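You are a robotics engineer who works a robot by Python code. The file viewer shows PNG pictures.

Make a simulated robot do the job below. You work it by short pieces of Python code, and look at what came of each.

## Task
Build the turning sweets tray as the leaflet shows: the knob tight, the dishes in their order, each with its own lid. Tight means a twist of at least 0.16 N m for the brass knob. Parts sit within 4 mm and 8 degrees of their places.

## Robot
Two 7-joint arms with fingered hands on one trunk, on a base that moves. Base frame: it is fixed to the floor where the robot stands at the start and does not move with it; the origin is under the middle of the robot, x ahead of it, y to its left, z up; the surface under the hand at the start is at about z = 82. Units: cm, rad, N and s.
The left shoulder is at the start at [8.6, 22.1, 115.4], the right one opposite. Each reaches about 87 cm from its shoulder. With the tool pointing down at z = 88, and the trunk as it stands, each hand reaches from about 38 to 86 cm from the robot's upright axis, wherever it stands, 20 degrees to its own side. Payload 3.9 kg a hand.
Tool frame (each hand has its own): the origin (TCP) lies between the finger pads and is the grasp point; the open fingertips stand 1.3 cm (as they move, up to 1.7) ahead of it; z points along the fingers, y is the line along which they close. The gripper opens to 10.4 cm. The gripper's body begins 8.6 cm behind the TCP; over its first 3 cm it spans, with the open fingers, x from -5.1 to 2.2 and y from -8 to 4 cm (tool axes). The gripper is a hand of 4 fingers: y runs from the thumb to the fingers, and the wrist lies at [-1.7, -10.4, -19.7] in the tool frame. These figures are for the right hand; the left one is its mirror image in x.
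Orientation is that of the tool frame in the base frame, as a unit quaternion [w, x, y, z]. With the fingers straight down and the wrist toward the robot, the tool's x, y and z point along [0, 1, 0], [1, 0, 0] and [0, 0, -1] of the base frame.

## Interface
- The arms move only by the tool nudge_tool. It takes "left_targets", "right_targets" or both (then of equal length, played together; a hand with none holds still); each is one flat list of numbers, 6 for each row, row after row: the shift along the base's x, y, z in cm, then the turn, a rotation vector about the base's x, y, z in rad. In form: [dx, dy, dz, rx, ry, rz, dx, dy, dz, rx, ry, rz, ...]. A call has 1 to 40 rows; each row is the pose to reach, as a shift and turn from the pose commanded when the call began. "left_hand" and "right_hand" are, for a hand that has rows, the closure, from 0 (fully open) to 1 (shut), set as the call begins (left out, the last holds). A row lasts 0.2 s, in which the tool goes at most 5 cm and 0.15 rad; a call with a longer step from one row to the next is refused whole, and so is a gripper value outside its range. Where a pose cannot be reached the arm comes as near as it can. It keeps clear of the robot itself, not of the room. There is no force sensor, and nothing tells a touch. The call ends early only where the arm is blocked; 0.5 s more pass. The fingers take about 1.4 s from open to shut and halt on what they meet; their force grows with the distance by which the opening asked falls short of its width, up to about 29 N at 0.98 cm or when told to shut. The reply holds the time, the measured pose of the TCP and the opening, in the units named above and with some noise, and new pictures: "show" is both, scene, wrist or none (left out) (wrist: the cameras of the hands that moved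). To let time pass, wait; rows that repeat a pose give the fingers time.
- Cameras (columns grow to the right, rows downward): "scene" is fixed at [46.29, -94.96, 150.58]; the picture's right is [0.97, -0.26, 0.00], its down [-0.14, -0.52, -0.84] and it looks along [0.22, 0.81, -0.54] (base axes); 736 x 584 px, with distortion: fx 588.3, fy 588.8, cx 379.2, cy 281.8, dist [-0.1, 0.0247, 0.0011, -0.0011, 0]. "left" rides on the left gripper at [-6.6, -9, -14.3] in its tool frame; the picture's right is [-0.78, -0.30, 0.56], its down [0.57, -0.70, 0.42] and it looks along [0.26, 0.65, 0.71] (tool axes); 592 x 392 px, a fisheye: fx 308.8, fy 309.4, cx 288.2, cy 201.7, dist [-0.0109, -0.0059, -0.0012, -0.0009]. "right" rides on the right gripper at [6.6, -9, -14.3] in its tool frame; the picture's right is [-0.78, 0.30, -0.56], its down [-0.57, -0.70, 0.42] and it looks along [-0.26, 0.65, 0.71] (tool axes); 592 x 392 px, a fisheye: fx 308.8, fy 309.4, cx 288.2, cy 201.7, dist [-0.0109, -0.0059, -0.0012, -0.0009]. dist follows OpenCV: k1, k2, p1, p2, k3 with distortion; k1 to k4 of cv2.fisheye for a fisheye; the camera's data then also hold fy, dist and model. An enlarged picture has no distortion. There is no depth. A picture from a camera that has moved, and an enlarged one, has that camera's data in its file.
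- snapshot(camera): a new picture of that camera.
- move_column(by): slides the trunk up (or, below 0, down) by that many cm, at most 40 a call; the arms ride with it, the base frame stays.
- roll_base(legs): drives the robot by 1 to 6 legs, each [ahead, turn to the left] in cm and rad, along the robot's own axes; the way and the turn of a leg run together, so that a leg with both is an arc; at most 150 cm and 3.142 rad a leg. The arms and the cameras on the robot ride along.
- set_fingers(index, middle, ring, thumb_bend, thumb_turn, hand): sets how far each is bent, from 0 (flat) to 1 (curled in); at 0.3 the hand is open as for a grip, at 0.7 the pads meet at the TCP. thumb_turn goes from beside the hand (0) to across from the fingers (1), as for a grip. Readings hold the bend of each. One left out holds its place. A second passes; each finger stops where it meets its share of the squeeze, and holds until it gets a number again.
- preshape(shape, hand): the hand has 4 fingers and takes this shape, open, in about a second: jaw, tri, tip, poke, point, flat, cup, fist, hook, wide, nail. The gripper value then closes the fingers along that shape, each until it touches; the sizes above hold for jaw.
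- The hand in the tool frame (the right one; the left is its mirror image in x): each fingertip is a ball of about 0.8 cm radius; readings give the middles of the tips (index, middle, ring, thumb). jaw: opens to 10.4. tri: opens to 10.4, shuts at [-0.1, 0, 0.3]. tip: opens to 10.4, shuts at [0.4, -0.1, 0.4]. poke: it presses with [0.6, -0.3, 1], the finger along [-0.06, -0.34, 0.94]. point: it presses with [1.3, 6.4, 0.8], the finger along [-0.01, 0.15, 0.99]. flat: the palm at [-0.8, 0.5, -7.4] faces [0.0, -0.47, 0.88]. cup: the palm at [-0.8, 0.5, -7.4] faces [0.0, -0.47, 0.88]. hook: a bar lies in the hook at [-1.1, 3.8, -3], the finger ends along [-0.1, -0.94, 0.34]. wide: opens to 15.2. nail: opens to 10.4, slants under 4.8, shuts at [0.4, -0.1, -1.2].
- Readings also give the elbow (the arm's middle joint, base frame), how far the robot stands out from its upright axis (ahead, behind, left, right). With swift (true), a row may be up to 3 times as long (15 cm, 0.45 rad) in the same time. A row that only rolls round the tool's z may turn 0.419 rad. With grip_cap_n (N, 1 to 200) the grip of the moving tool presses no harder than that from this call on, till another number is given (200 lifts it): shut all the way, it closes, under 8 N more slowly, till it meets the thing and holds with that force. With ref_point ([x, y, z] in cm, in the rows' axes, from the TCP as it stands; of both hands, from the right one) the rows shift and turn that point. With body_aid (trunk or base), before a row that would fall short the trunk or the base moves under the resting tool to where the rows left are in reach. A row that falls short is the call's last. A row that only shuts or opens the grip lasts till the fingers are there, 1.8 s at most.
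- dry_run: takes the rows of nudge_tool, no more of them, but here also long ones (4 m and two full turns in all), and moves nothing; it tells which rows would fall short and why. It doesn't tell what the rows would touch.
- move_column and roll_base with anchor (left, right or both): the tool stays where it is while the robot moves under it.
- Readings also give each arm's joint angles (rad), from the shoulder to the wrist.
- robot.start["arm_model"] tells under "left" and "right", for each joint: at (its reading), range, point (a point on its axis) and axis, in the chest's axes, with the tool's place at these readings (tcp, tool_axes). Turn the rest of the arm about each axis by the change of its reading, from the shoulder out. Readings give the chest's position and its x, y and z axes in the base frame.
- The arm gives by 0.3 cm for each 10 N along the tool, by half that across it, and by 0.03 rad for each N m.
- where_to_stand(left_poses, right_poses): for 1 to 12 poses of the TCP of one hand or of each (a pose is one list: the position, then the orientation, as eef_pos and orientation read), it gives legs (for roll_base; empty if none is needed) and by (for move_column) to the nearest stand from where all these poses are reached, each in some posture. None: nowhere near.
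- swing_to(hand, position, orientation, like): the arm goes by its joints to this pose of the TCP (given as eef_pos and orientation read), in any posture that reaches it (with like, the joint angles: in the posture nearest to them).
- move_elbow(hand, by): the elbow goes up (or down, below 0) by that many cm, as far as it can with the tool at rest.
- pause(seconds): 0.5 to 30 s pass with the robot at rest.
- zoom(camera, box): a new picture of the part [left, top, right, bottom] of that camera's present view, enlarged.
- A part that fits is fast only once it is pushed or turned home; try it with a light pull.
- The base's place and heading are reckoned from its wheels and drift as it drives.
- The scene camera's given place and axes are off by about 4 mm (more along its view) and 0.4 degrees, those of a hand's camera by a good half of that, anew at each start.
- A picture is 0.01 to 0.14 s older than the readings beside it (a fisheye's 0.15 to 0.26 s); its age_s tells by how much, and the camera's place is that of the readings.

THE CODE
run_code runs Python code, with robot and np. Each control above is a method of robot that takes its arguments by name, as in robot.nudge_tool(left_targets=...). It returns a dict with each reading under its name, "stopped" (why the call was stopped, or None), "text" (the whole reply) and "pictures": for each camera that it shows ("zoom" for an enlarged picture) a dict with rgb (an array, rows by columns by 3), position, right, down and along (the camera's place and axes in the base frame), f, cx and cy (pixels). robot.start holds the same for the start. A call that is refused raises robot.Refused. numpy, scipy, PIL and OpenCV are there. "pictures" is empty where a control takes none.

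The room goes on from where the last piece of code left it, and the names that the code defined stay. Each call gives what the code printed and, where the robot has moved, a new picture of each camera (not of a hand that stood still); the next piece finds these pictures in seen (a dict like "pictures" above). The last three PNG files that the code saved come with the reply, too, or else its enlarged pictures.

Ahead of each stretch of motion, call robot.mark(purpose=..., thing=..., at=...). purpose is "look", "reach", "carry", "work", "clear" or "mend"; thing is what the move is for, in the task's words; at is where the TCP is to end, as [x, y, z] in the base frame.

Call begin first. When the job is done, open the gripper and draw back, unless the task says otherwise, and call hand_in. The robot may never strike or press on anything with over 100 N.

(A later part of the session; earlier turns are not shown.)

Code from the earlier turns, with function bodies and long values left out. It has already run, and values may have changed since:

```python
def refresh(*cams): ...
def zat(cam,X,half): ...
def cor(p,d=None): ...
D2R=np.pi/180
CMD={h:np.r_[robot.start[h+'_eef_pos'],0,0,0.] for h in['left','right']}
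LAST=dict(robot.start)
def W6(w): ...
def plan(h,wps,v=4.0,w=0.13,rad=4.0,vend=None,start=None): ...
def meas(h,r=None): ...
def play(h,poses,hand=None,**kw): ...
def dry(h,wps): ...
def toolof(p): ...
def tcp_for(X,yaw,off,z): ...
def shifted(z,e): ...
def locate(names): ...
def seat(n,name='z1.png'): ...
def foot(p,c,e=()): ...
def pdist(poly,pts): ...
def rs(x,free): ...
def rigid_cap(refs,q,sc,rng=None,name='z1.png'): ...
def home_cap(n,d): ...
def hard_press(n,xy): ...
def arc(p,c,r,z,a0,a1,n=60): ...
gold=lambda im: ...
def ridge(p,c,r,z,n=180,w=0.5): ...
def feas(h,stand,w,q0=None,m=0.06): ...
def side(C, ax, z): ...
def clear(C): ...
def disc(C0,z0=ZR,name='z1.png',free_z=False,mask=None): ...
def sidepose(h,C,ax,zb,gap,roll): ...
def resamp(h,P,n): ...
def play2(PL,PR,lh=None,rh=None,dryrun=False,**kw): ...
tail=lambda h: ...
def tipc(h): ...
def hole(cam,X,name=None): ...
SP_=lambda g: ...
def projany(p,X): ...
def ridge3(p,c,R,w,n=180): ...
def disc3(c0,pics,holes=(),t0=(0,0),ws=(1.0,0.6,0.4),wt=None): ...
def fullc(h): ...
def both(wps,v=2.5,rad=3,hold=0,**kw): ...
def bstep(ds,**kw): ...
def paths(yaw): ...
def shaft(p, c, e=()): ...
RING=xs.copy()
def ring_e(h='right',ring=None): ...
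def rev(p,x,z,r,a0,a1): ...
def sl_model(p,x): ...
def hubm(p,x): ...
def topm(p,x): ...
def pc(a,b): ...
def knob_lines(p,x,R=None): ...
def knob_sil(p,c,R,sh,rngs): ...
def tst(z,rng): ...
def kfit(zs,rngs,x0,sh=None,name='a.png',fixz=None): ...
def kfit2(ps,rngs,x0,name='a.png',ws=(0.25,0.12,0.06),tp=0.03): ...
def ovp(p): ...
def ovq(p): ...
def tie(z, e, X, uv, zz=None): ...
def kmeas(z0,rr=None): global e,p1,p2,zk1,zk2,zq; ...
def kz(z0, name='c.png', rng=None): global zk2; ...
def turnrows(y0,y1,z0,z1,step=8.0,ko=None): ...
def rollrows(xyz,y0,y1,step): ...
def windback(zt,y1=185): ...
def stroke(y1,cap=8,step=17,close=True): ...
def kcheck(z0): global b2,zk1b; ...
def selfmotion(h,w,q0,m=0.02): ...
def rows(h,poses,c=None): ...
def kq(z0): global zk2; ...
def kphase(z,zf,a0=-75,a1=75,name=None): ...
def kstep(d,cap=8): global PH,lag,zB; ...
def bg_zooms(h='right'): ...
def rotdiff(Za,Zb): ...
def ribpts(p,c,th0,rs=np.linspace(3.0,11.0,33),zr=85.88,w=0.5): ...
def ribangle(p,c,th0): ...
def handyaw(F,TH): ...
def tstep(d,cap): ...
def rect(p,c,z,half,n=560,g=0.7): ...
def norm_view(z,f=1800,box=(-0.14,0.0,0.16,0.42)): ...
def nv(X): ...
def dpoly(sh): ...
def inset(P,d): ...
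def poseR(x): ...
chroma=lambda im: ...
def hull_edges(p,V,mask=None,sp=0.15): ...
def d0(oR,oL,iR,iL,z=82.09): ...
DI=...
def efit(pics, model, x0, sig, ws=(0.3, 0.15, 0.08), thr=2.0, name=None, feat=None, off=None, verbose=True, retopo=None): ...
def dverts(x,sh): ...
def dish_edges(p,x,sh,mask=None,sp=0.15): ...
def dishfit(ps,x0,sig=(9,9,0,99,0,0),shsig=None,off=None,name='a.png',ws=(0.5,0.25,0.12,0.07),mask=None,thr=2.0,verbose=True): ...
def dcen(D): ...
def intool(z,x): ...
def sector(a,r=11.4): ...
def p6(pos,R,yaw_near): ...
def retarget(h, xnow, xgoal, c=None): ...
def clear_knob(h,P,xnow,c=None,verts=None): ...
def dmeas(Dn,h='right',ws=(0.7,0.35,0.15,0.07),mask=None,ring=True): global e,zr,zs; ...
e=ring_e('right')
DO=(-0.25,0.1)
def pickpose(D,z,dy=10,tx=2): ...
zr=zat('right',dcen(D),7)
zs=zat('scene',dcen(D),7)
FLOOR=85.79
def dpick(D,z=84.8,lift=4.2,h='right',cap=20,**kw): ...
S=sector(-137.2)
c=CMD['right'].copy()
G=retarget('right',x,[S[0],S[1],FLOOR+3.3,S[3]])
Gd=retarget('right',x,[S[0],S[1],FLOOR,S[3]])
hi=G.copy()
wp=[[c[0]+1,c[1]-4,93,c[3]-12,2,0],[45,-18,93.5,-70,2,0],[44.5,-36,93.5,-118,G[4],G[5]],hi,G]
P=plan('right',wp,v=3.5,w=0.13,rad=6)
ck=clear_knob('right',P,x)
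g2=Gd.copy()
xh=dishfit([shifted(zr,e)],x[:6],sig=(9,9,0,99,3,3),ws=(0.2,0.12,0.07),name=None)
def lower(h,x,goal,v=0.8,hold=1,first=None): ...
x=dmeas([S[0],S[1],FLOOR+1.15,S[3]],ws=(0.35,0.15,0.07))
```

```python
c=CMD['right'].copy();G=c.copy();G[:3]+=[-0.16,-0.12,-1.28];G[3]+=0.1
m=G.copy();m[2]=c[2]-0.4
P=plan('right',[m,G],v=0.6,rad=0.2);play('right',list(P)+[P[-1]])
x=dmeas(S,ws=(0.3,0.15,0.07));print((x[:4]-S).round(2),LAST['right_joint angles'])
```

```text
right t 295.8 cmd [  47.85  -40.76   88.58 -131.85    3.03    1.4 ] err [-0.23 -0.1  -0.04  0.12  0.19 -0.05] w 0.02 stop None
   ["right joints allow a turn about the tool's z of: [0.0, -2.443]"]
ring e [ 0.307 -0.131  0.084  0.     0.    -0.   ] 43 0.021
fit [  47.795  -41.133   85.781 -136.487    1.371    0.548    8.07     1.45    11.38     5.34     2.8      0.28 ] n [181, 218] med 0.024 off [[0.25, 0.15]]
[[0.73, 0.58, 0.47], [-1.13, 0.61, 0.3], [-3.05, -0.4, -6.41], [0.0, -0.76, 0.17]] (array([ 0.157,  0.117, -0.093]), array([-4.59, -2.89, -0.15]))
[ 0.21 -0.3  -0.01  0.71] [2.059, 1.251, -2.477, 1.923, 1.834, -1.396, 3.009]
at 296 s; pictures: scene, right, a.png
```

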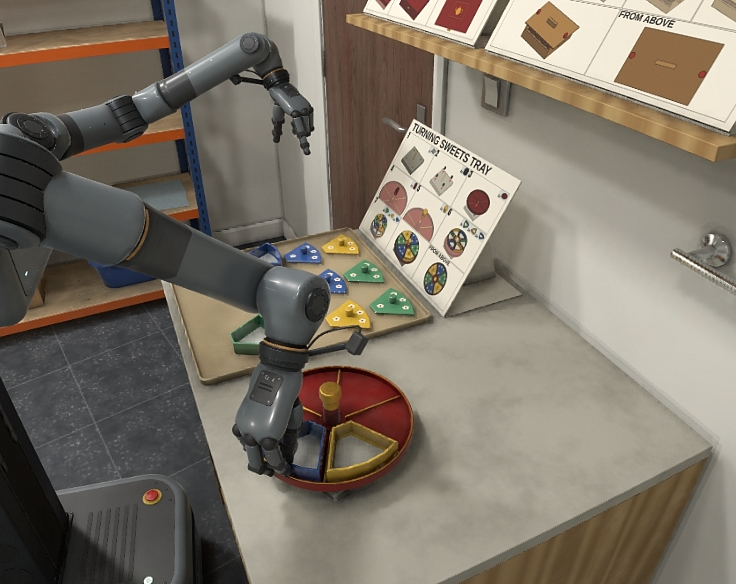

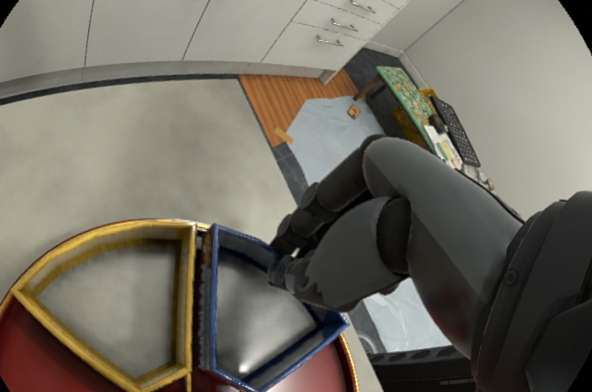

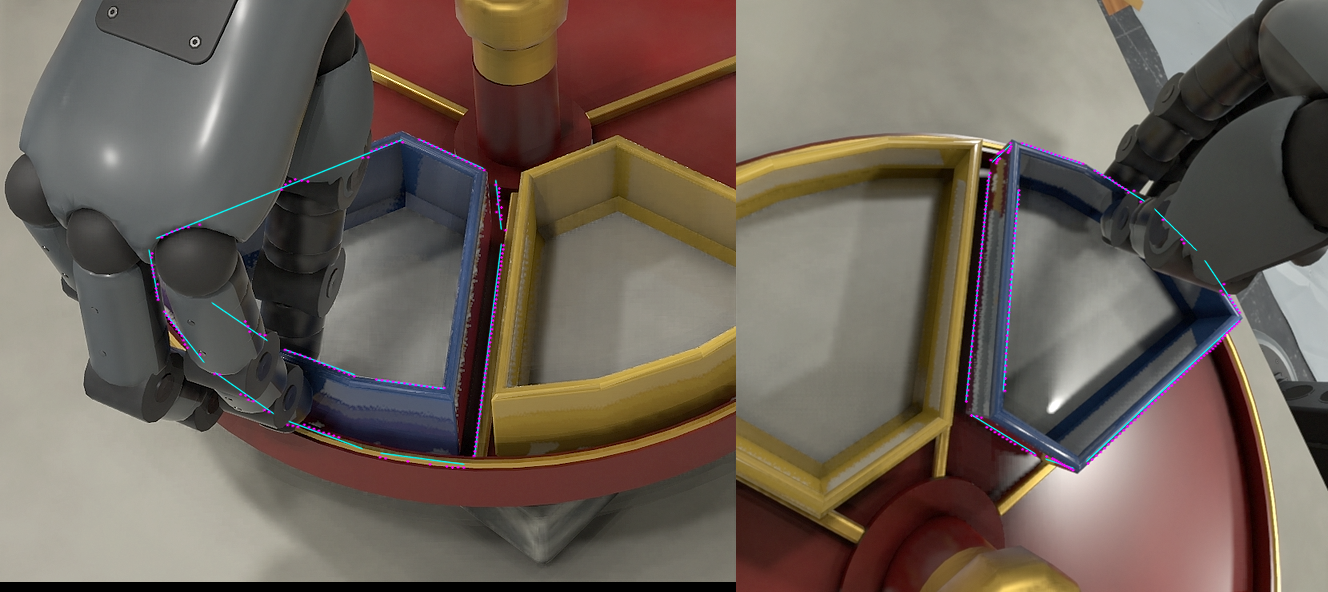

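```python
topmask=lambda zb:(lambda p,X:X[:,2]>zb+2.2)
x=dishfit([cor(zs),shifted(zr,e)],S,sig=(9,9,0.1,99,1,1),off=[0,0.3],ws=(0.3,0.15,0.07),mask=topmask(FLOOR));print((x[:4]-S).round(2))
def sect_err(x,TH0=12.8):
    a=TH0+30+60*round((x[3]-TH0-30)/60);S=sector(a);R=poseR(W6(S));c=np.array(x[:3])+poseR(W6(x[:6]))@[-3.5,0,0]-(np.array(S[:3])+R@[-3.5,0,0])
    return 'sector %.1f: radial %.2f side %.2f dz %.2f turn %.1f'%(a,*(c@R),x[3]-a)
print(sect_err(x))
```

```text
fit [  47.524  -40.888   85.808 -136.687   -0.273    0.461    8.07     1.45    11.38     5.34     2.8      0.28 ] n [61, 138] med 0.014 off [[0.01, 0.09]]
[-0.06 -0.05  0.02  0.51]
sector -137.2: radial 0.08 side -0.03 dz 0.05 turn 0.5
at 296 s; pictures: a.png
```

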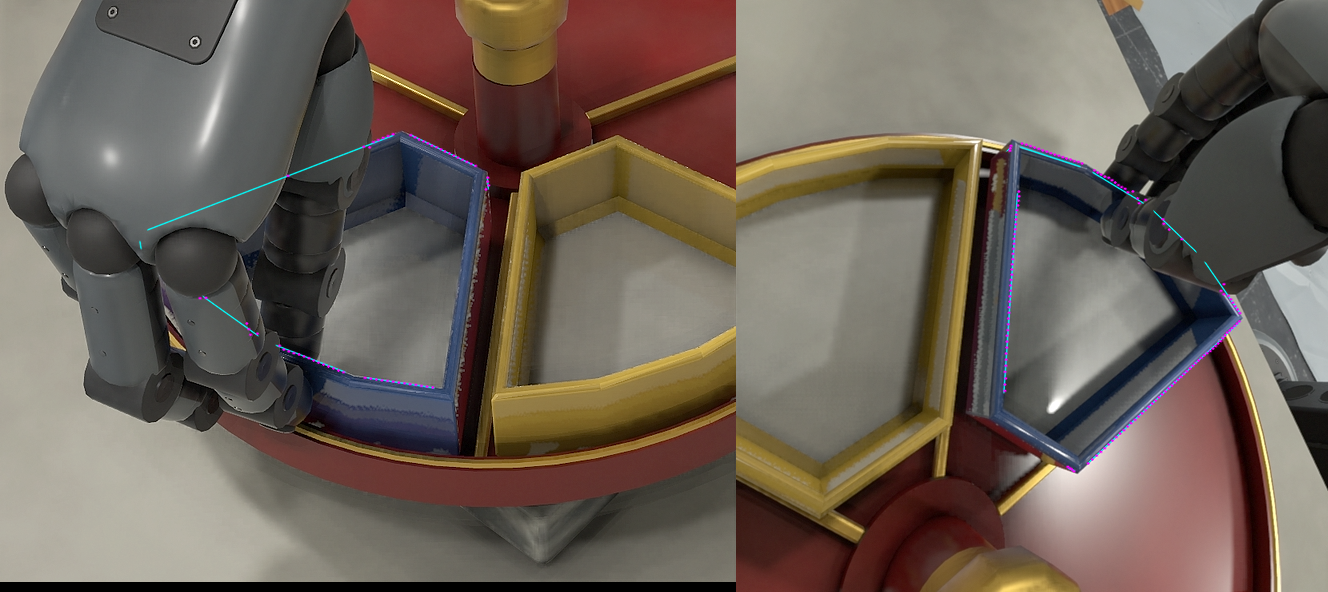

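```python
def pickpose(D,z,dy=8,tx=2):
    t=tcp_for(D,D[3]+dy,DO,z);return t+[tx,0]
c=CMD['right'].copy();D=DI['G1'];t=pickpose(D,88.0);S=sector(162.8)
wp=[[c[0],c[1],91,c[3],c[4],c[5]],[c[0],c[1],96.5,c[3]+8,2,0],[48,-20,96,-45,2,0],[t[0],t[1]-0.5,91.5,t[3],2,0],t]
dry('right',wp)
wp2=wp+[pickpose(D,84.8),pickpose(D,92),[44,-18,93.5,110,2,0],[S[0],S[1],93,169,2,0],[S[0],S[1],88.5,169,2,0]]
P=plan('right',wp2,v=7,w=0.3);print(len(P),robot.dry_run(right_targets=rows('right',P))['text'].split('\n')[0][:300])
```

```text
[np.float64(50.10515569052139), np.float64(-5.313860319972332), 88.0, np.float64(17.995224926407136), 2, 0] every row is in reach
22 every row is in reach
at 296 s; pictures: scene
```

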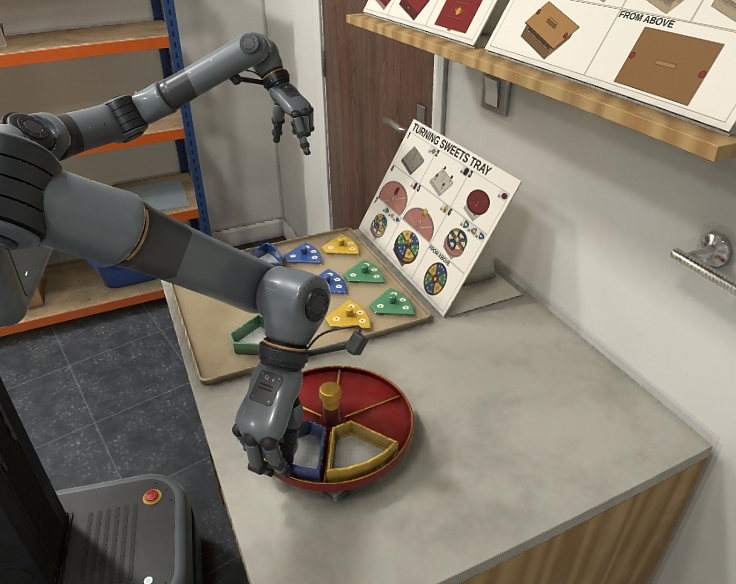

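```python
def dleave(h,wp,thing_old,thing_new,t,hand=0.78):
    c=CMD[h].copy();robot.mark(purpose='clear',thing=thing_old,at=[c[0],c[1],93.0])
    play(h,[c],hand=hand)
    robot.mark(purpose='reach',thing=thing_new,at=[float(v) for v in t[:3]])
    P=plan(h,wp,v=4.2,w=0.14,rad=4);print(len(P));play(h,list(P)+[P[-1]])
def placed(S,name='b.png'):
    zs=zat('scene',dcen(S),7.5);x1=dishfit([cor(zs)],S,sig=(9,9,0,99,0,0),ws=(0.3,0.15,0.07),name=name,mask=topmask(FLOOR),verbose=False);print(sect_err(x1));return x1
def tray_meas(D,h='right'):
    global zs,zr
    zr=zat(h,dcen(D),7);zs=zat('scene',dcen(D),7)
    return dishfit([cor(zs),cor(zr)],D,off=[0,0.3])
wp[0][3]+=3
dleave('right',wp,'blue dish','green dish',pickpose(D,84.8))
refresh('scene','right');placed(sector(-137.2));placed(sector(-77.2),None)
ztt=zat('scene',[55.9,-33.16,86],13);print(ribangle(cor(ztt),RING[:2],12.8))
x=tray_meas(D);print(LAST['right_elbow'],LAST['right_joint angles'])
```

```text
right t 297.4 cmd [  47.85  -40.76   88.58 -131.85    3.03    1.4 ] err [-0.23 -0.09  0.01  0.12  0.23  0.06] w 2.1 stop None
   ["right joints allow a turn about the tool's z of: [0.0, -2.443]"]
22
right t 302.2 cmd [50.11 -5.31 88.   18.    2.    0.  ] err [-0.07  0.1  -0.07  0.24 -0.03 -0.01] w 2.12 stop None
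   ["right joints allow a turn about the tool's z of: [1.745, -0.873]"]
sector -137.2: radial 0.06 side -0.09 dz 0.00 turn -0.2
sector -77.2: radial -0.07 side 0.08 dz 0.00 turn 0.3
(array([ 55.978, -32.999,  12.934]), 77, np.float64(0.00322726572329346))
fit [50.272 -5.546 82.09   9.992  0.     0.     8.07   1.45  11.38   5.34   2.8    0.28 ] n [217, 150] med 0.013 off [[0.15, -0.16]]
[31.17, -37.77, 127.19] [1.847, 1.065, -2.147, 2.285, 0.658, -0.773, 1.749]
at 302 s; pictures: scene, right, b.png, a.png
```

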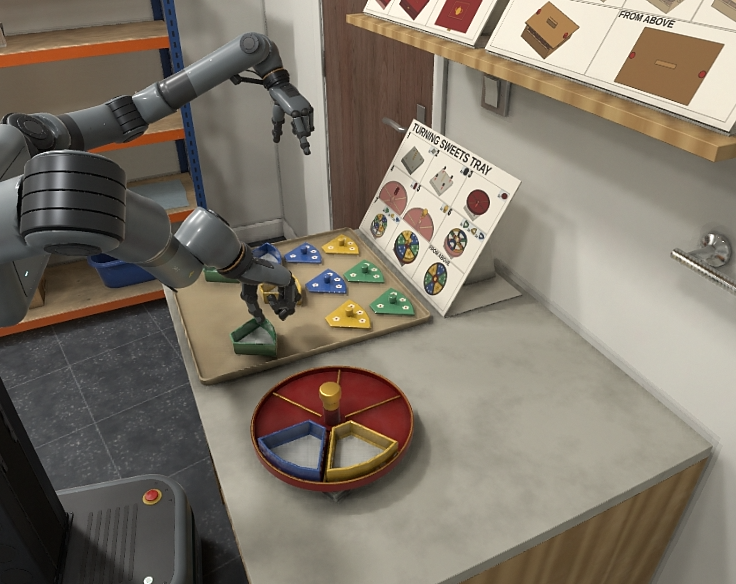

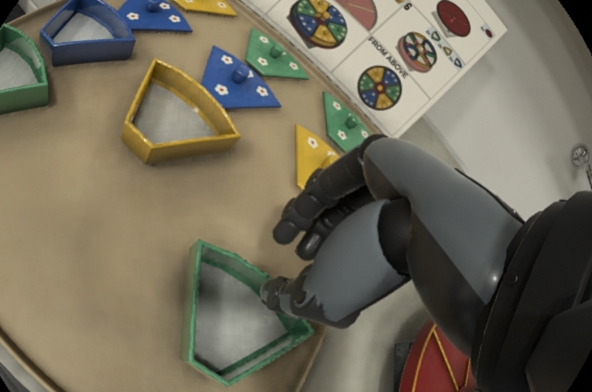

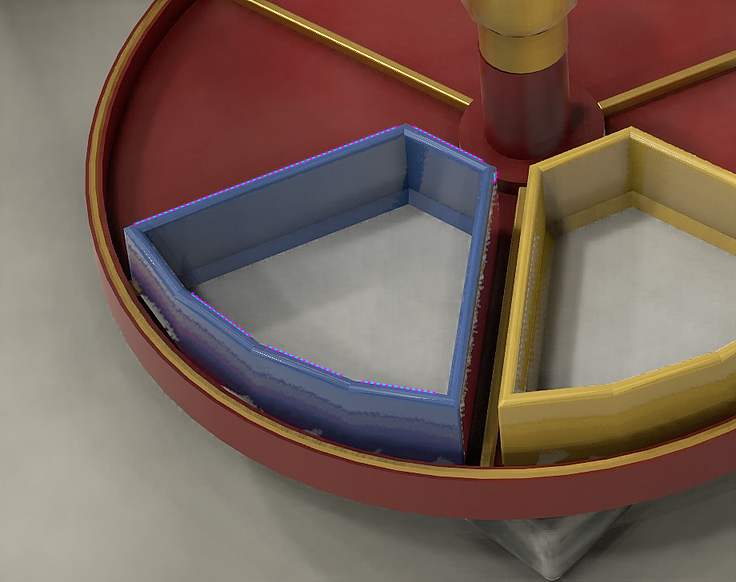

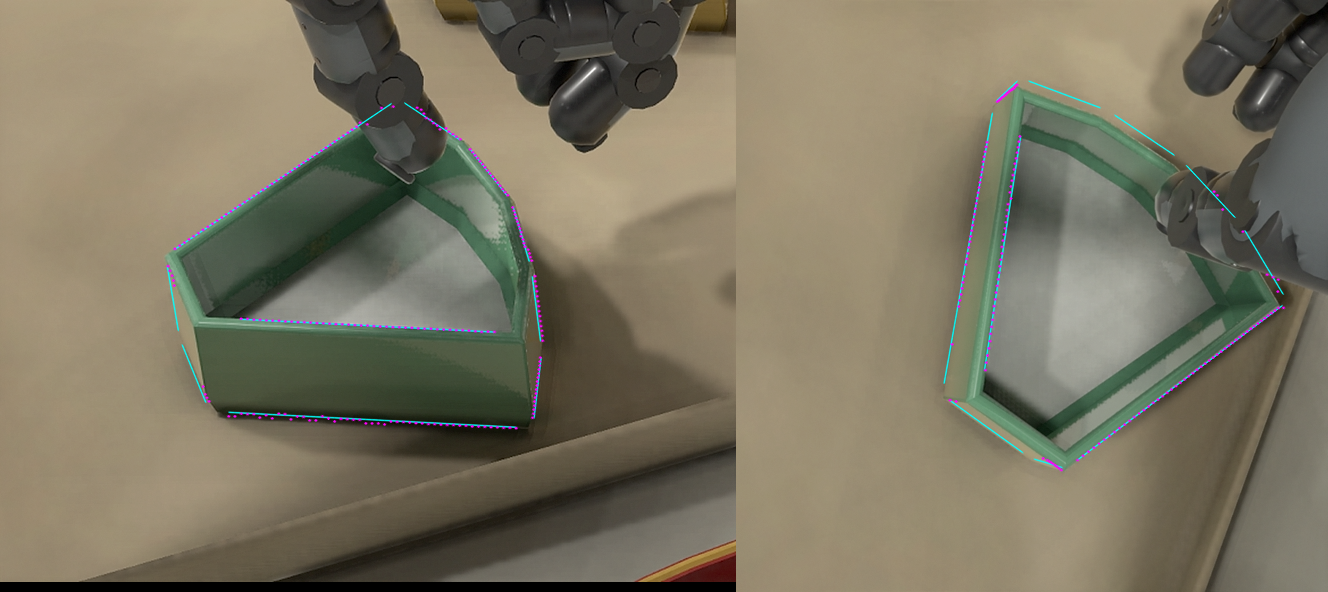

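```python
D=list(x[:4]);S=sector(162.9)
def carry_plan(h,D,S,mids,zh=3.3,c=None):
    c=CMD[h].copy() if c is None else W6(c);xn=[D[0],D[1],82.09,D[3]+2,0,-0.5]
    G=retarget(h,xn,[S[0],S[1],FLOOR+zh,S[3]],c);hi=G.copy();hi[2]=93.5;hi[:2]+=0.7*np.array([np.cos(S[3]*D2R),np.sin(S[3]*D2R)])
    wp=[[c[0],c[1],89.5,*c[3:]]]+[list(m)+[G[4],G[5]] for m in mids]+[hi,G]
    P=plan(h,wp,v=3.6,w=0.135,rad=5,start=c);ck=clear_knob(h,P,xn,c);print(len(P),'knob clearance',min(k[0] for k in ck),[k[1] for k in ck[:6]]);return P
P=carry_plan('right',D,S,[[48,-11,93.5,55],[44,-22,93.5,135]],c=pickpose(D,84.8))
print(robot.dry_run(right_targets=rows('right',np.vstack([W6(pickpose(D,84.8)),P])))['text'].split('\n')[0][:300])
```

```text
23 knob clearance 1.6 [np.float64(83.5), np.float64(86.5), np.float64(87.9), np.float64(88.8), np.float64(89.5), np.float64(90.0)]
every row is in reach
at 302 s; pictures: scene
```

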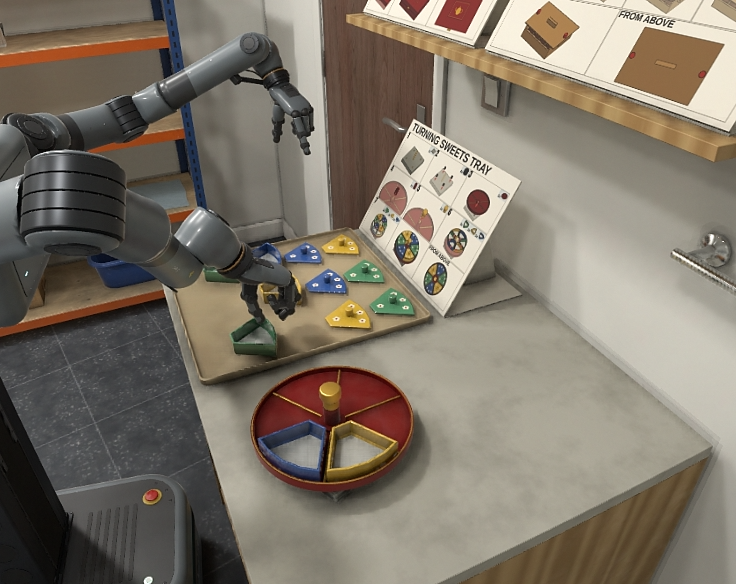

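```python
dpick(D);print(LAST['right_fingertips'])
ft=np.array(LAST['right_fingertips'])
robot.mark(purpose='carry',thing='green dish',at=[S[0],S[1],88.5])
play('right',list(P)+[P[-1]])
x=dmeas([S[0],S[1],FLOOR+3.3,S[3]]);print(sect_err(x),LAST['right_joint angles'])
```

```text
right t 303.5 cmd [50.1  -5.34 84.8  17.99  2.    0.  ] err [-0.01  0.1   0.11  0.08 -0.1  -0.11] w 2.12 stop None
   ["right joints allow a turn about the tool's z of: [1.745, -6.283]"]
right t 304.8 cmd [50.1  -5.34 84.8  17.99  2.    0.  ] err [-0.01  0.08  0.07  0.08 -0.1  -0.11] w 0.01 stop None
   ["right joints allow a turn about the tool's z of: [1.745, -6.283]"]
[[0.72, 0.54, 0.41], [-1.11, 0.48, 0.29], [-2.99, -0.7, -5.64], [-0.1, -0.94, 0.33]]
right t 309.9 cmd [ 45.08 -30.    91.8  168.9    2.5    0.05] err [-0.06 -0.15  0.02  0.14 -0.19  0.22] w 0.01 stop None
   ["right joints allow a turn about the tool's z of: [2.269, -1.047]"]
ring e [ 0.266 -0.089  0.123 -0.002 -0.    -0.   ] 37 0.023
fit [ 45.062 -29.804  89.099 165.069  -0.715   0.203   8.07    1.45   11.38    5.34    2.8     0.28 ] n [227, 216] med 0.018 off [[0.15, 0.11]]
[[0.72, 0.54, 0.41], [-1.11, 0.48, 0.29], [-3.05, -0.36, -6.38], [0.0, -0.97, 0.3]] (array([-0.369, -0.03 ,  0.009]), array([-3.91, -1.98,  0.72]))
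sector 162.8: radial -0.03 side -0.06 dz 3.32 turn 2.3 [1.66, 1.375, -1.77, 1.84, 2.269, -1.644, -2.306]
at 310 s; pictures: scene, right, a.png
```

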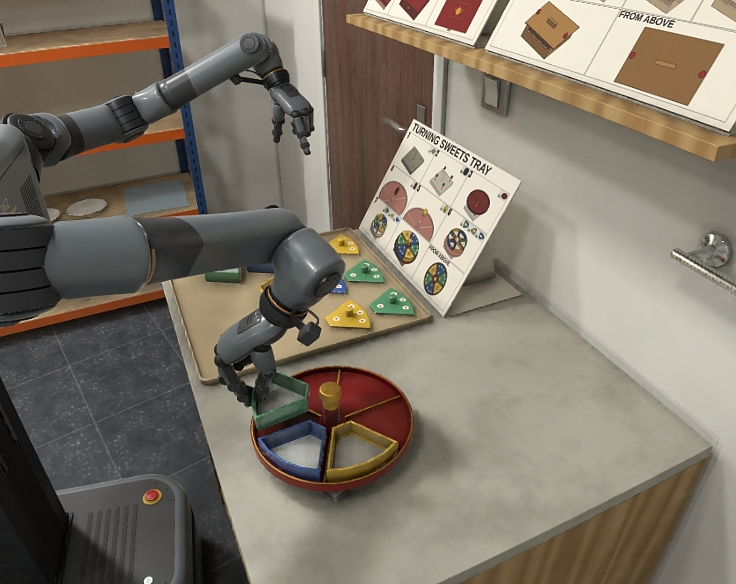

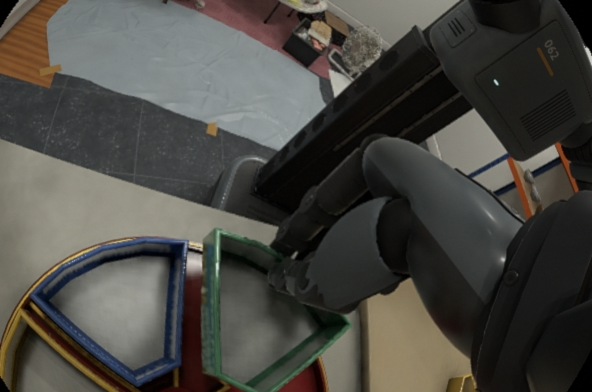

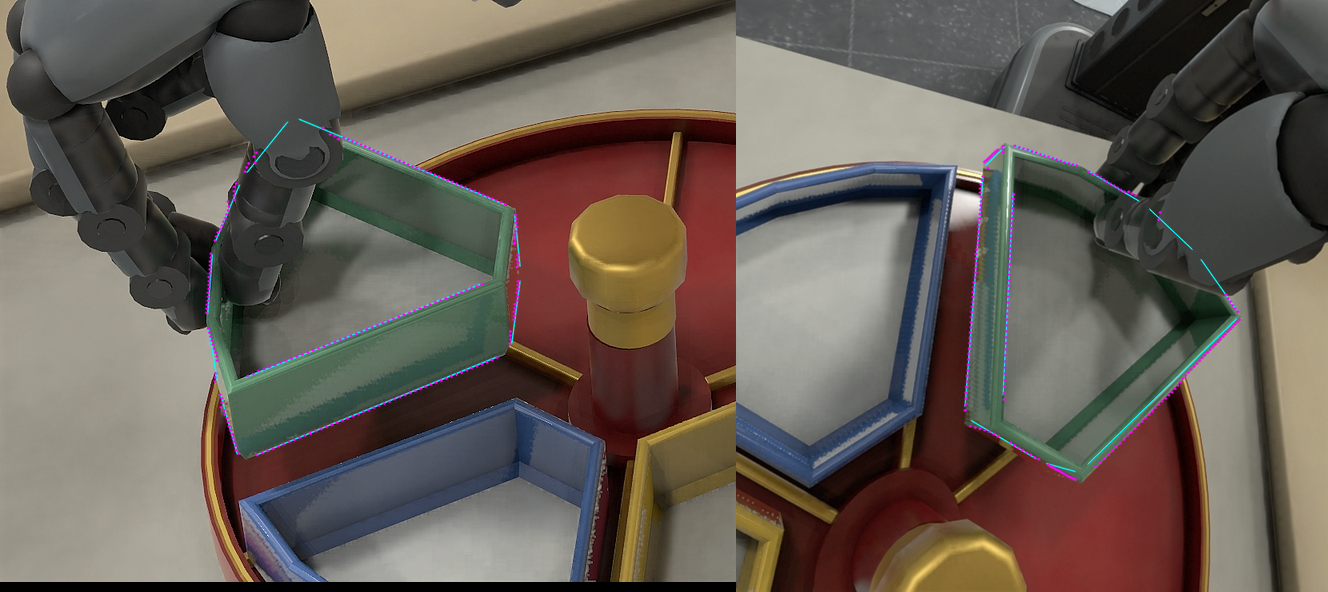

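```python
def smeas(Dn,h='right',mask=None,ws=(0.35,0.15,0.07),zsig=0.05,tilt=1.5,hand=True):
    # scene camera first; the hand camera is allowed a free shift and only helps with the angles
    global zs,zr
    refresh('scene',h);zs=zat('scene',dcen(Dn),7.5);zr=zat(h,dcen(Dn),7.5)
    pos,R=toolof(zr);p=cor(zr);dz=(Dn[2]+2.72)-pos[2];p['position']=p['position']+[0,0,dz]
    x=dishfit([cor(zs),p] if hand else [cor(zs)],Dn,sig=(9,9,zsig,99,tilt,tilt),off=[0,0.3] if hand else [0],ws=ws,mask=mask);print(sect_err(x),'tcp z',round(pos[2],2));return x
lower('right',x,[S[0],S[1],FLOOR-0.02,S[3]],v=1.0)
x=smeas(S,mask=topmask(FLOOR))
```

```text
right t 311.6 cmd [ 45.07 -29.9   88.47 166.75   2.25   0.75] err [ 0.06 -0.06 -0.03  0.18  0.21  0.03] w 0.01 stop None
   ["right joints allow a turn about the tool's z of: [2.094, -1.222]"]
fit [ 45.11  -29.646  85.818 161.814  -0.626   0.282   8.07    1.45   11.38    5.34    2.8     0.28 ] n [124, 130] med 0.009 off [[0.26, 0.09]]
sector 162.8: radial -0.03 side -0.03 dz 0.04 turn -1.0 tcp z 88.59
at 312 s; pictures: scene, right, a.png
```

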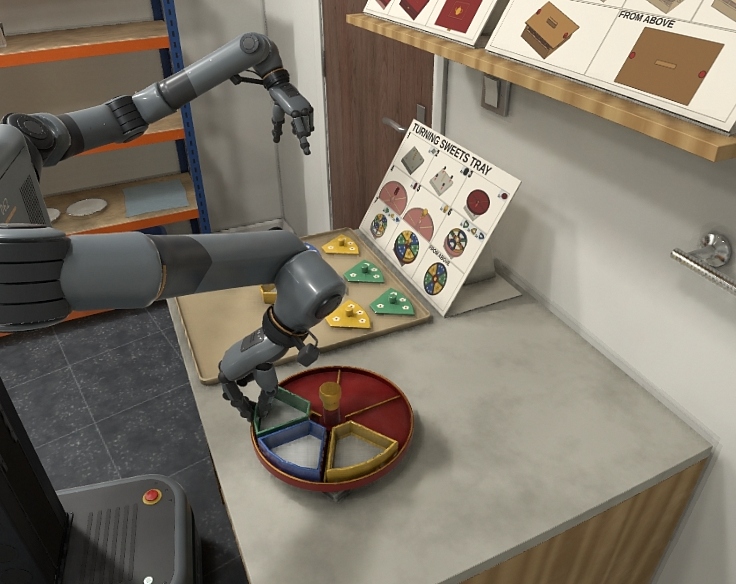

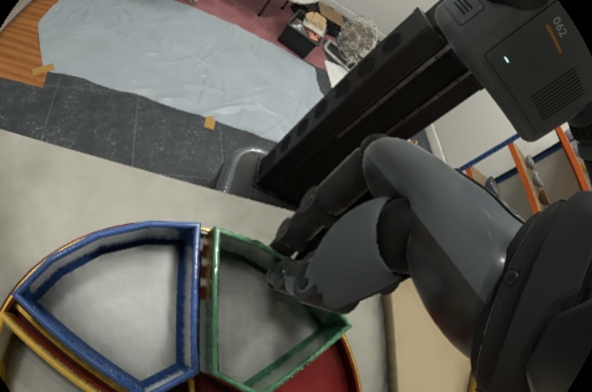

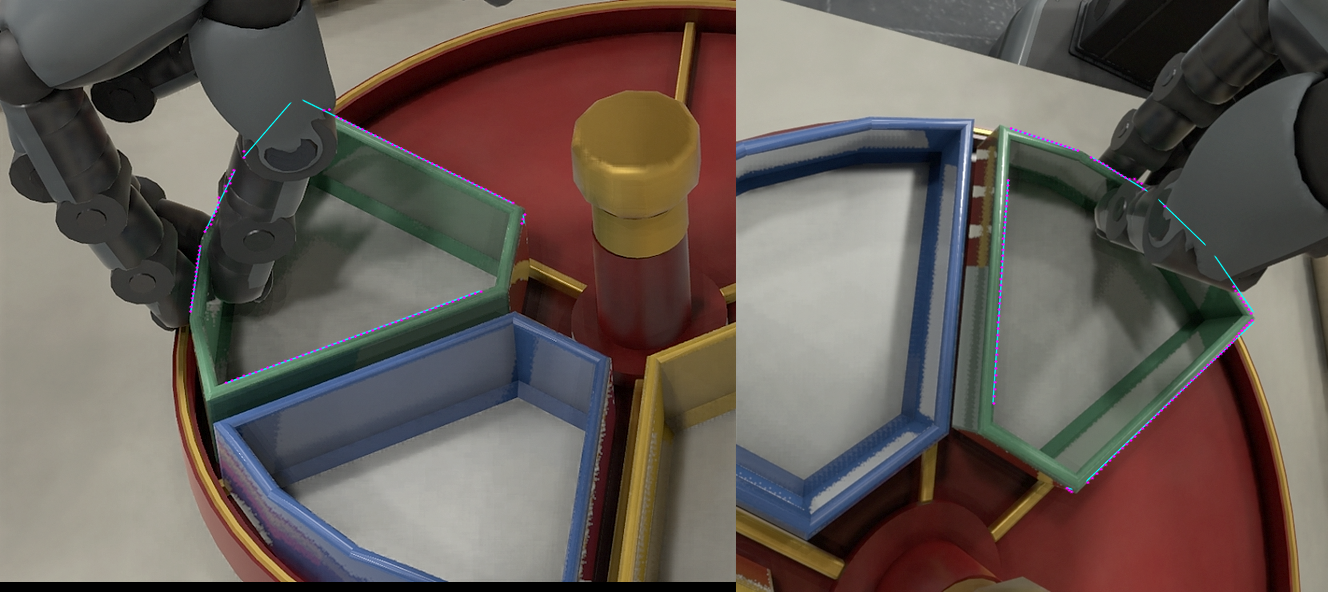

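```python
c=CMD['right'].copy();D=DI['Y2'];t=pickpose(D,88.0)
wp=[[c[0],c[1],91.5,c[3],c[4],c[5]],[c[0]+0.5,c[1]+5,94.5,c[3]-15,2,0],[52,-8,94,80,2,0],[t[0],t[1]-0.5,91,t[3],2,0],t]
dry('right',wp)
dleave('right',wp,'green dish','yellow dish',pickpose(D,84.85))
refresh('scene','right');placed(sector(162.8))
ztt=zat('scene',[55.9,-33.16,86],13);print(ribangle(cor(ztt),RING[:2],12.8))
x=tray_meas(D);print(LAST['right_elbow'],LAST['right_joint angles'])
D=list(x[:4]);S=sector(102.9)
P=carry_plan('right',D,S,[[55,-5,93,55]],c=pickpose(D,84.85))
print(robot.dry_run(right_targets=rows('right',np.vstack([W6(pickpose(D,84.85)),P])))['text'].split('\n')[0][:300])
```

```text
[np.float64(57.003125418395285), np.float64(9.670889697535083), 88.0, np.float64(18.229477638811886), 2, 0] every row is in reach
right t 313.0 cmd [ 45.07 -29.9   88.47 166.75   2.25   0.75] err [ 0.06 -0.06  0.01  0.18  0.19 -0.13] w 2.3 stop None
   ["right joints allow a turn about the tool's z of: [2.094, -1.222]"]
22
right t 318.7 cmd [57.    9.67 88.   18.23  2.    0.  ] err [-0.01  0.1  -0.17 -0.16  0.32 -0.12] w 2.31 stop None
   ["right joints allow a turn about the tool's z of: [1.92, -2.094]"]
sector 162.8: radial -0.06 side -0.05 dz 0.00 turn -0.6
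(array([ 56.008, -33.028,  13.184]), 46, np.float64(0.007123828654133524))
fit [57.143  9.498 82.09   9.903  0.     0.     8.07   1.45  11.38   5.34   2.8    0.28 ] n [233, 193] med 0.013 off [[-0.03, -0.05]]
[37.4, -27.97, 112.52] [1.372, 0.562, -1.482, 1.758, 0.806, -1.154, 1.361]
16 knob clearance 1.7 [np.float64(83.4), np.float64(86.3), np.float64(87.6), np.float64(88.3), np.float64(89.0), np.float64(89.6)]
every row is in reach
at 319 s; pictures: scene, right, b.png, a.png
```

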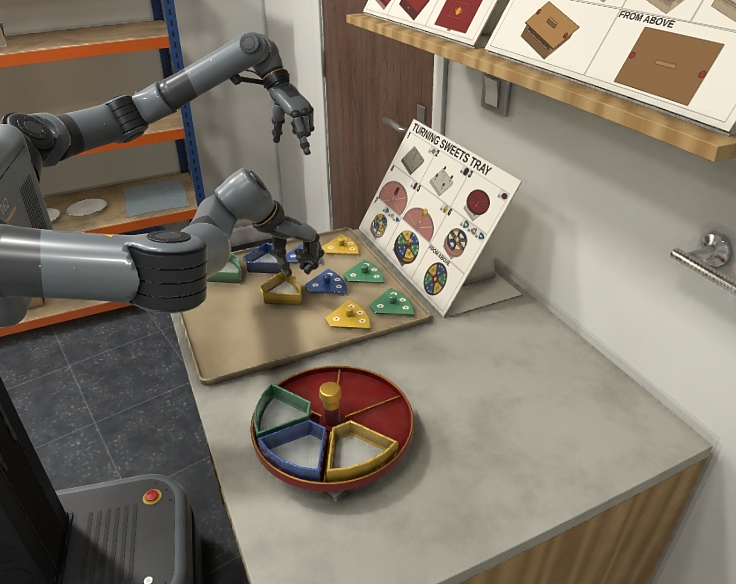

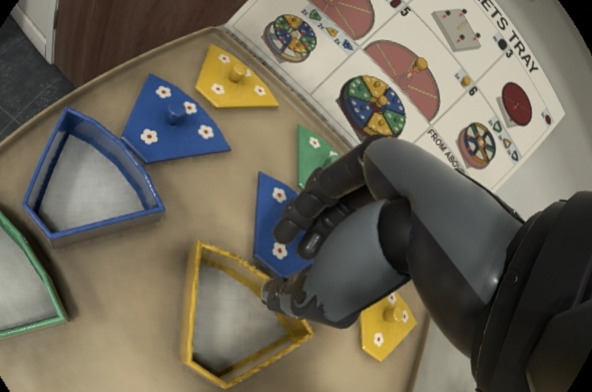

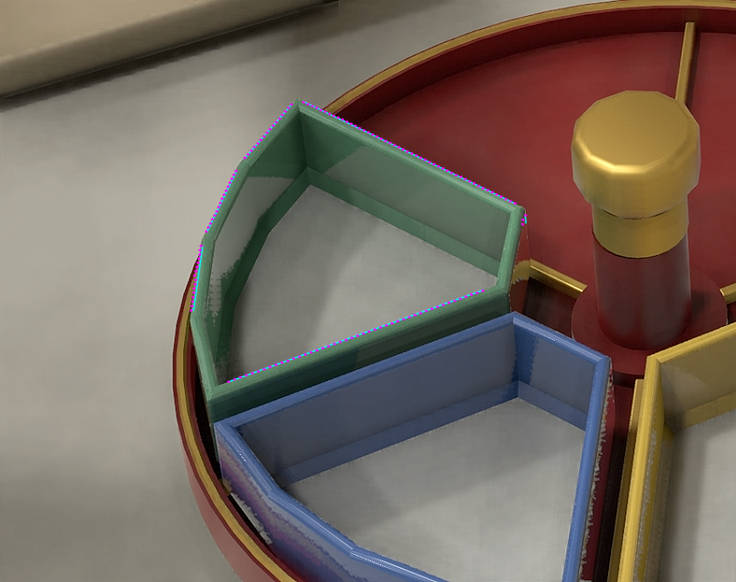

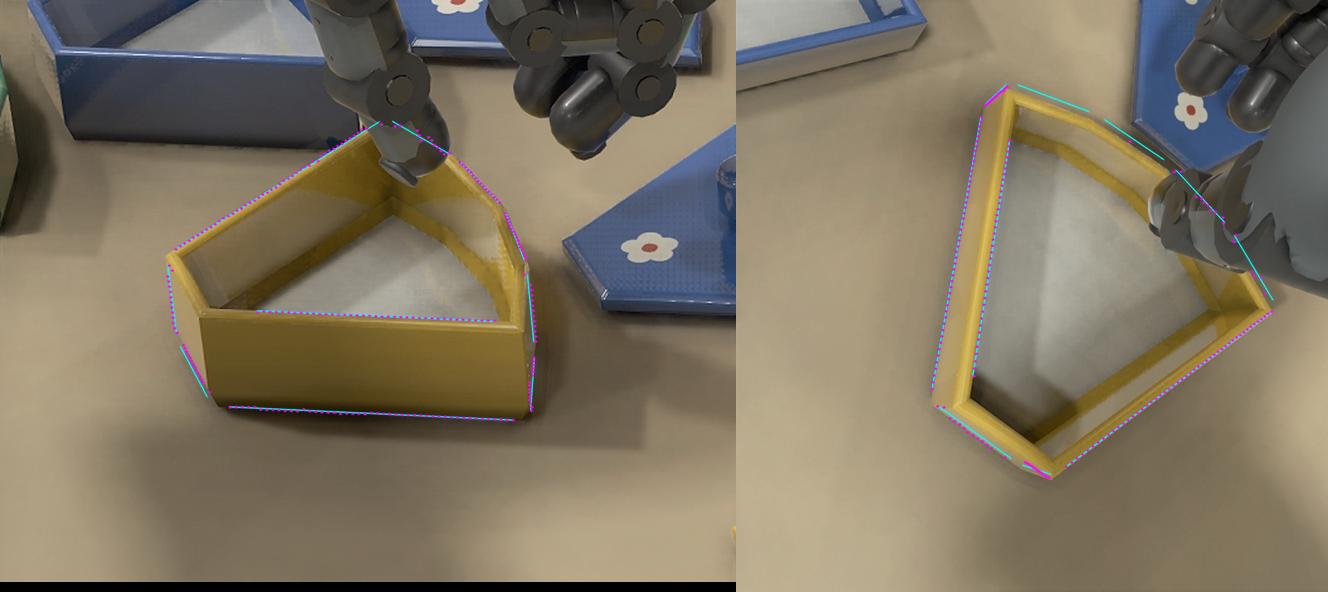

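```python
def dpick(D,z=84.8,h='right',cap=20,pre=0.8,**kw):
    t=pickpose(D,z,**kw);P=plan(h,[t],v=1.6);play(h,list(P),hand=pre)
    play(h,[t],hand=1.0,grip_cap_n=cap);print(LAST[h+'_fingertips']);return t
t=dpick(D,84.92)
P=carry_plan('right',D,S,[[55,-5,93,55]])
robot.mark(purpose='carry',thing='yellow dish',at=[S[0],S[1],88.5])
play('right',list(P)+[P[-1]])
zb=meas('right')[2]-(84.92-82.09)+0.08
x=smeas([S[0],S[1],zb,S[3]],ws=(0.7,0.35,0.15,0.07),zsig=0.1,tilt=3);print(LAST['right_joint angles'])
```

```text
right t 319.9 cmd [56.97  9.71 84.92 17.9   2.    0.  ] err [-0.04 -0.07  0.    0.24  0.22 -0.06] w 1.86 stop None
   ["right joints allow a turn about the tool's z of: [1.745, -2.094]"]
right t 321.0 cmd [56.97  9.71 84.92 17.9   2.    0.  ] err [-0.06  0.01 -0.14 -0.24  0.16 -0.16] w 0.04 stop None
   ["right joints allow a turn about the tool's z of: [1.745, -2.094]"]
[[0.77, 0.58, 0.41], [-1.09, 0.63, 0.29], [-3.02, -0.65, -5.44], [-0.01, -0.88, 0.3]]
16 knob clearance 1.7 [np.float64(83.4), np.float64(86.3), np.float64(87.5), np.float64(88.2), np.float64(88.9), np.float64(89.5)]
right t 324.5 cmd [ 53.19 -22.13  91.92 108.9    2.5    0.05] err [ 0.04  0.01  0.17 -0.26  0.08 -0.21] w 0.04 stop None
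   ["right joints allow a turn about the tool's z of: [3.665, -2.094]"]
fit [ 53.678 -22.052  89.418 104.334   0.328   0.165   8.07    1.45   11.38    5.34    2.8     0.28 ] n [201, 220] med 0.016 off [[0.1, -0.08]]
sector 102.8: radial -0.13 side -0.33 dz 3.64 turn 1.5 tcp z 92.1
[1.203, 1.29, -1.162, 1.7, 2.201, -1.325, -1.325]
at 325 s; pictures: scene, right, a.png
```

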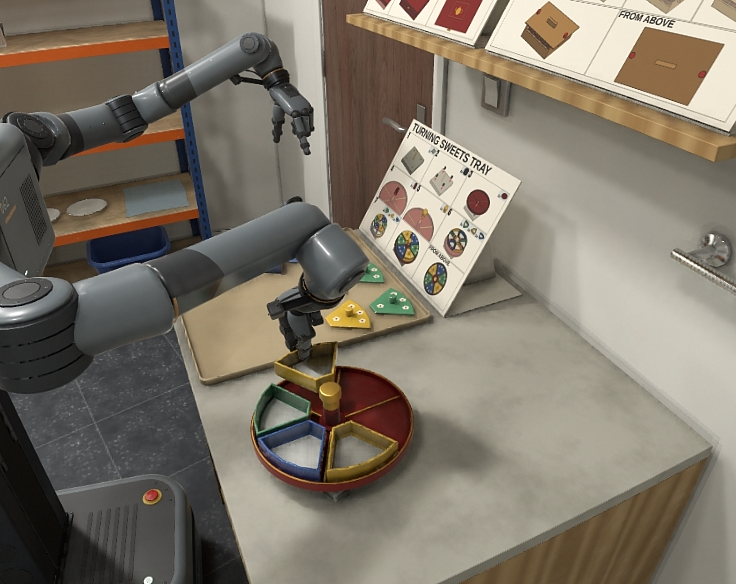

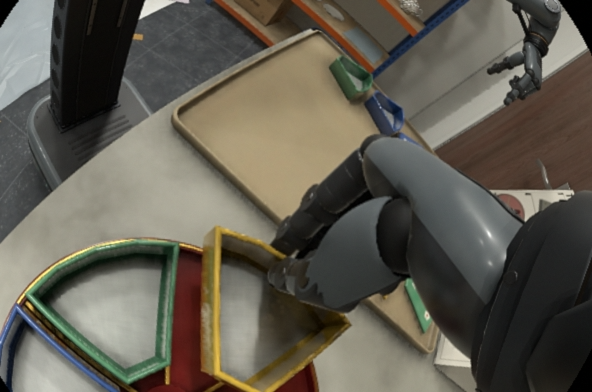

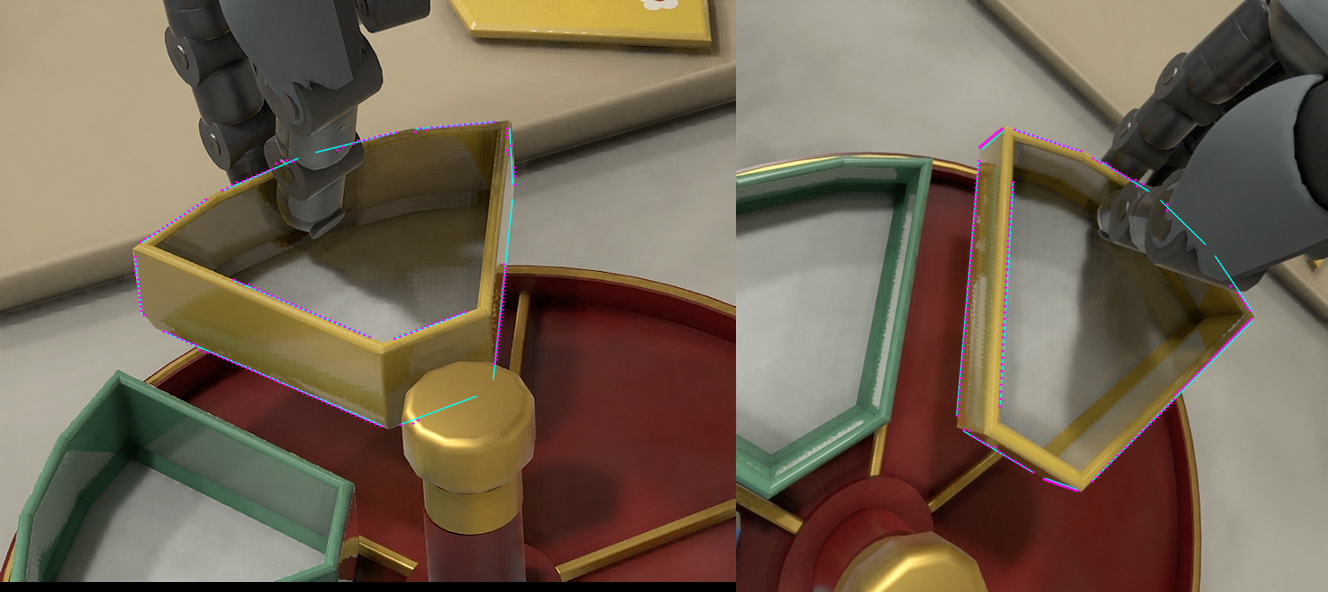

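```python
lower('right',x,[S[0],S[1],FLOOR+0.03,S[3]],v=1.0)
x=smeas(S,mask=topmask(FLOOR))
```

```text
right t 326.0 cmd [ 52.9  -22.05  88.32 107.46   2.36  -0.29] err [ 0.04 -0.01  0.13  0.15 -0.12  0.05] w 0.04 stop None
   ["right joints allow a turn about the tool's z of: [3.665, -2.269]"]
fit [ 53.262 -21.942  85.808 103.326   0.092   0.345   8.07    1.45   11.38    5.34    2.8     0.28 ] n [93, 131] med 0.006 off [[0.22, -0.09]]
sector 102.8: radial 0.07 side 0.11 dz 0.04 turn 0.5 tcp z 88.49
at 326 s; pictures: scene, right, a.png
```

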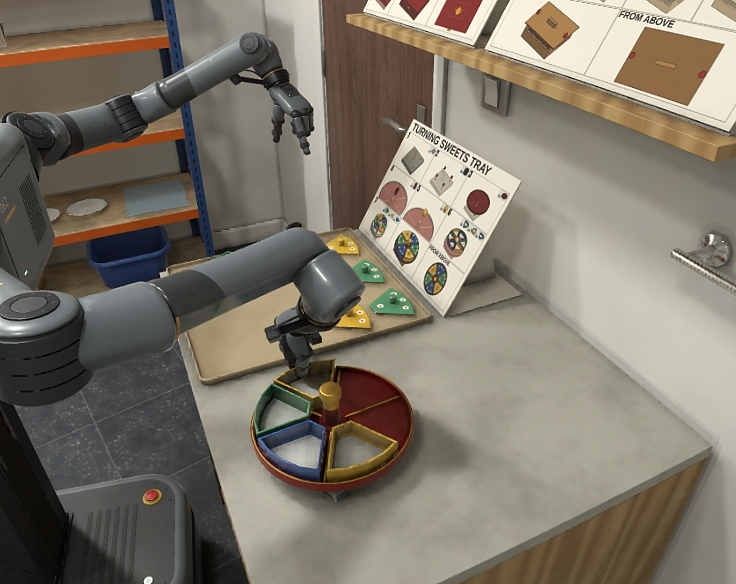

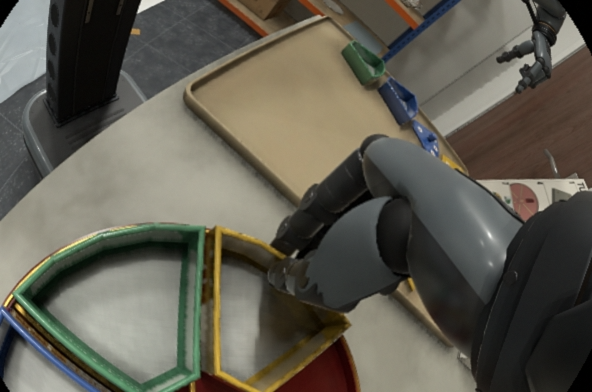

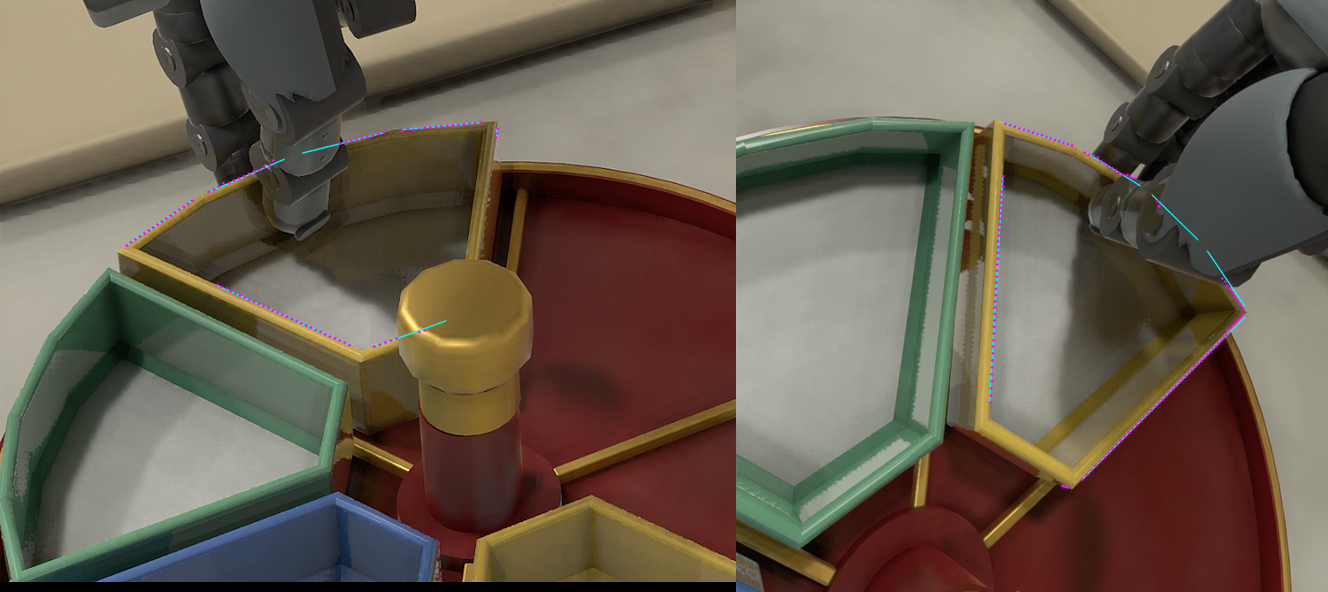

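```python
c=CMD['right'].copy();D=DI['B2'];t=pickpose(D,88.0)
wp=[[c[0],c[1],91.5,c[3],c[4],c[5]],[c[0]+0.3,c[1]+6,93.5,c[3]-10,2,0],[t[0],t[1]-2,91.5,t[3]+3,2,0],t]
dry('right',wp);dry('right',wp+[pickpose(D,84.8)])
dleave('right',wp,'yellow dish','blue dish',pickpose(D,84.85))
refresh('scene','right');placed(sector(102.8))
ztt=zat('scene',[55.9,-33.16,86],13);print(ribangle(cor(ztt),RING[:2],12.8))
x=tray_meas(D);print(LAST['right_elbow'],LAST['right_joint angles'])
D=list(x[:4]);S=sector(42.9)
P=carry_plan('right',D,S,[[59,5,93,28]],c=pickpose(D,84.85))
print(robot.dry_run(right_targets=rows('right',np.vstack([W6(pickpose(D,84.85)),P])))['text'].split('\n')[0][:300])
```

```text
[np.float64(54.5996733455627), np.float64(23.06158181082054), 88.0, np.float64(18.441095386633876), 2, 0] every row is in reach
[np.float64(54.5996733455627), np.float64(23.06158181082054), 84.8, np.float64(18.441095386633876), 2, 0] every row is in reach
right t 327.5 cmd [ 52.9  -22.05  88.32 107.46   2.36  -0.29] err [-0.12 -0.08 -0.    0.15 -0.1  -0.06] w 2.22 stop None
   ["right joints allow a turn about the tool's z of: [3.665, -2.269]"]
15
right t 331.0 cmd [54.6  23.06 88.   18.44  2.    0.  ] err [-0.13  0.21  0.04  0.2   0.11  0.18] w 2.23 stop None
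   ["right joints allow a turn about the tool's z of: [0.698, -1.571]"]
sector 102.8: radial 0.12 side 0.10 dz 0.00 turn 0.4
(array([ 55.956, -33.006,  12.89 ]), 35, np.float64(0.004796215120118852))
fit [54.781 22.921 82.09  10.483  0.     0.     8.07   1.45  11.38   5.34   2.8    0.28 ] n [208, 222] med 0.015 off [[0.31, 0.2]]
[37.4, -15.13, 114.07] [1.55, 0.161, -1.546, 1.414, 0.92, -1.147, 1.452]
18 knob clearance 1.8 [np.float64(83.4), np.float64(86.3), np.float64(87.5), np.float64(88.1), np.float64(88.7), np.float64(89.4)]
every row is in reach
at 331 s; pictures: scene, right, b.png, a.png
```

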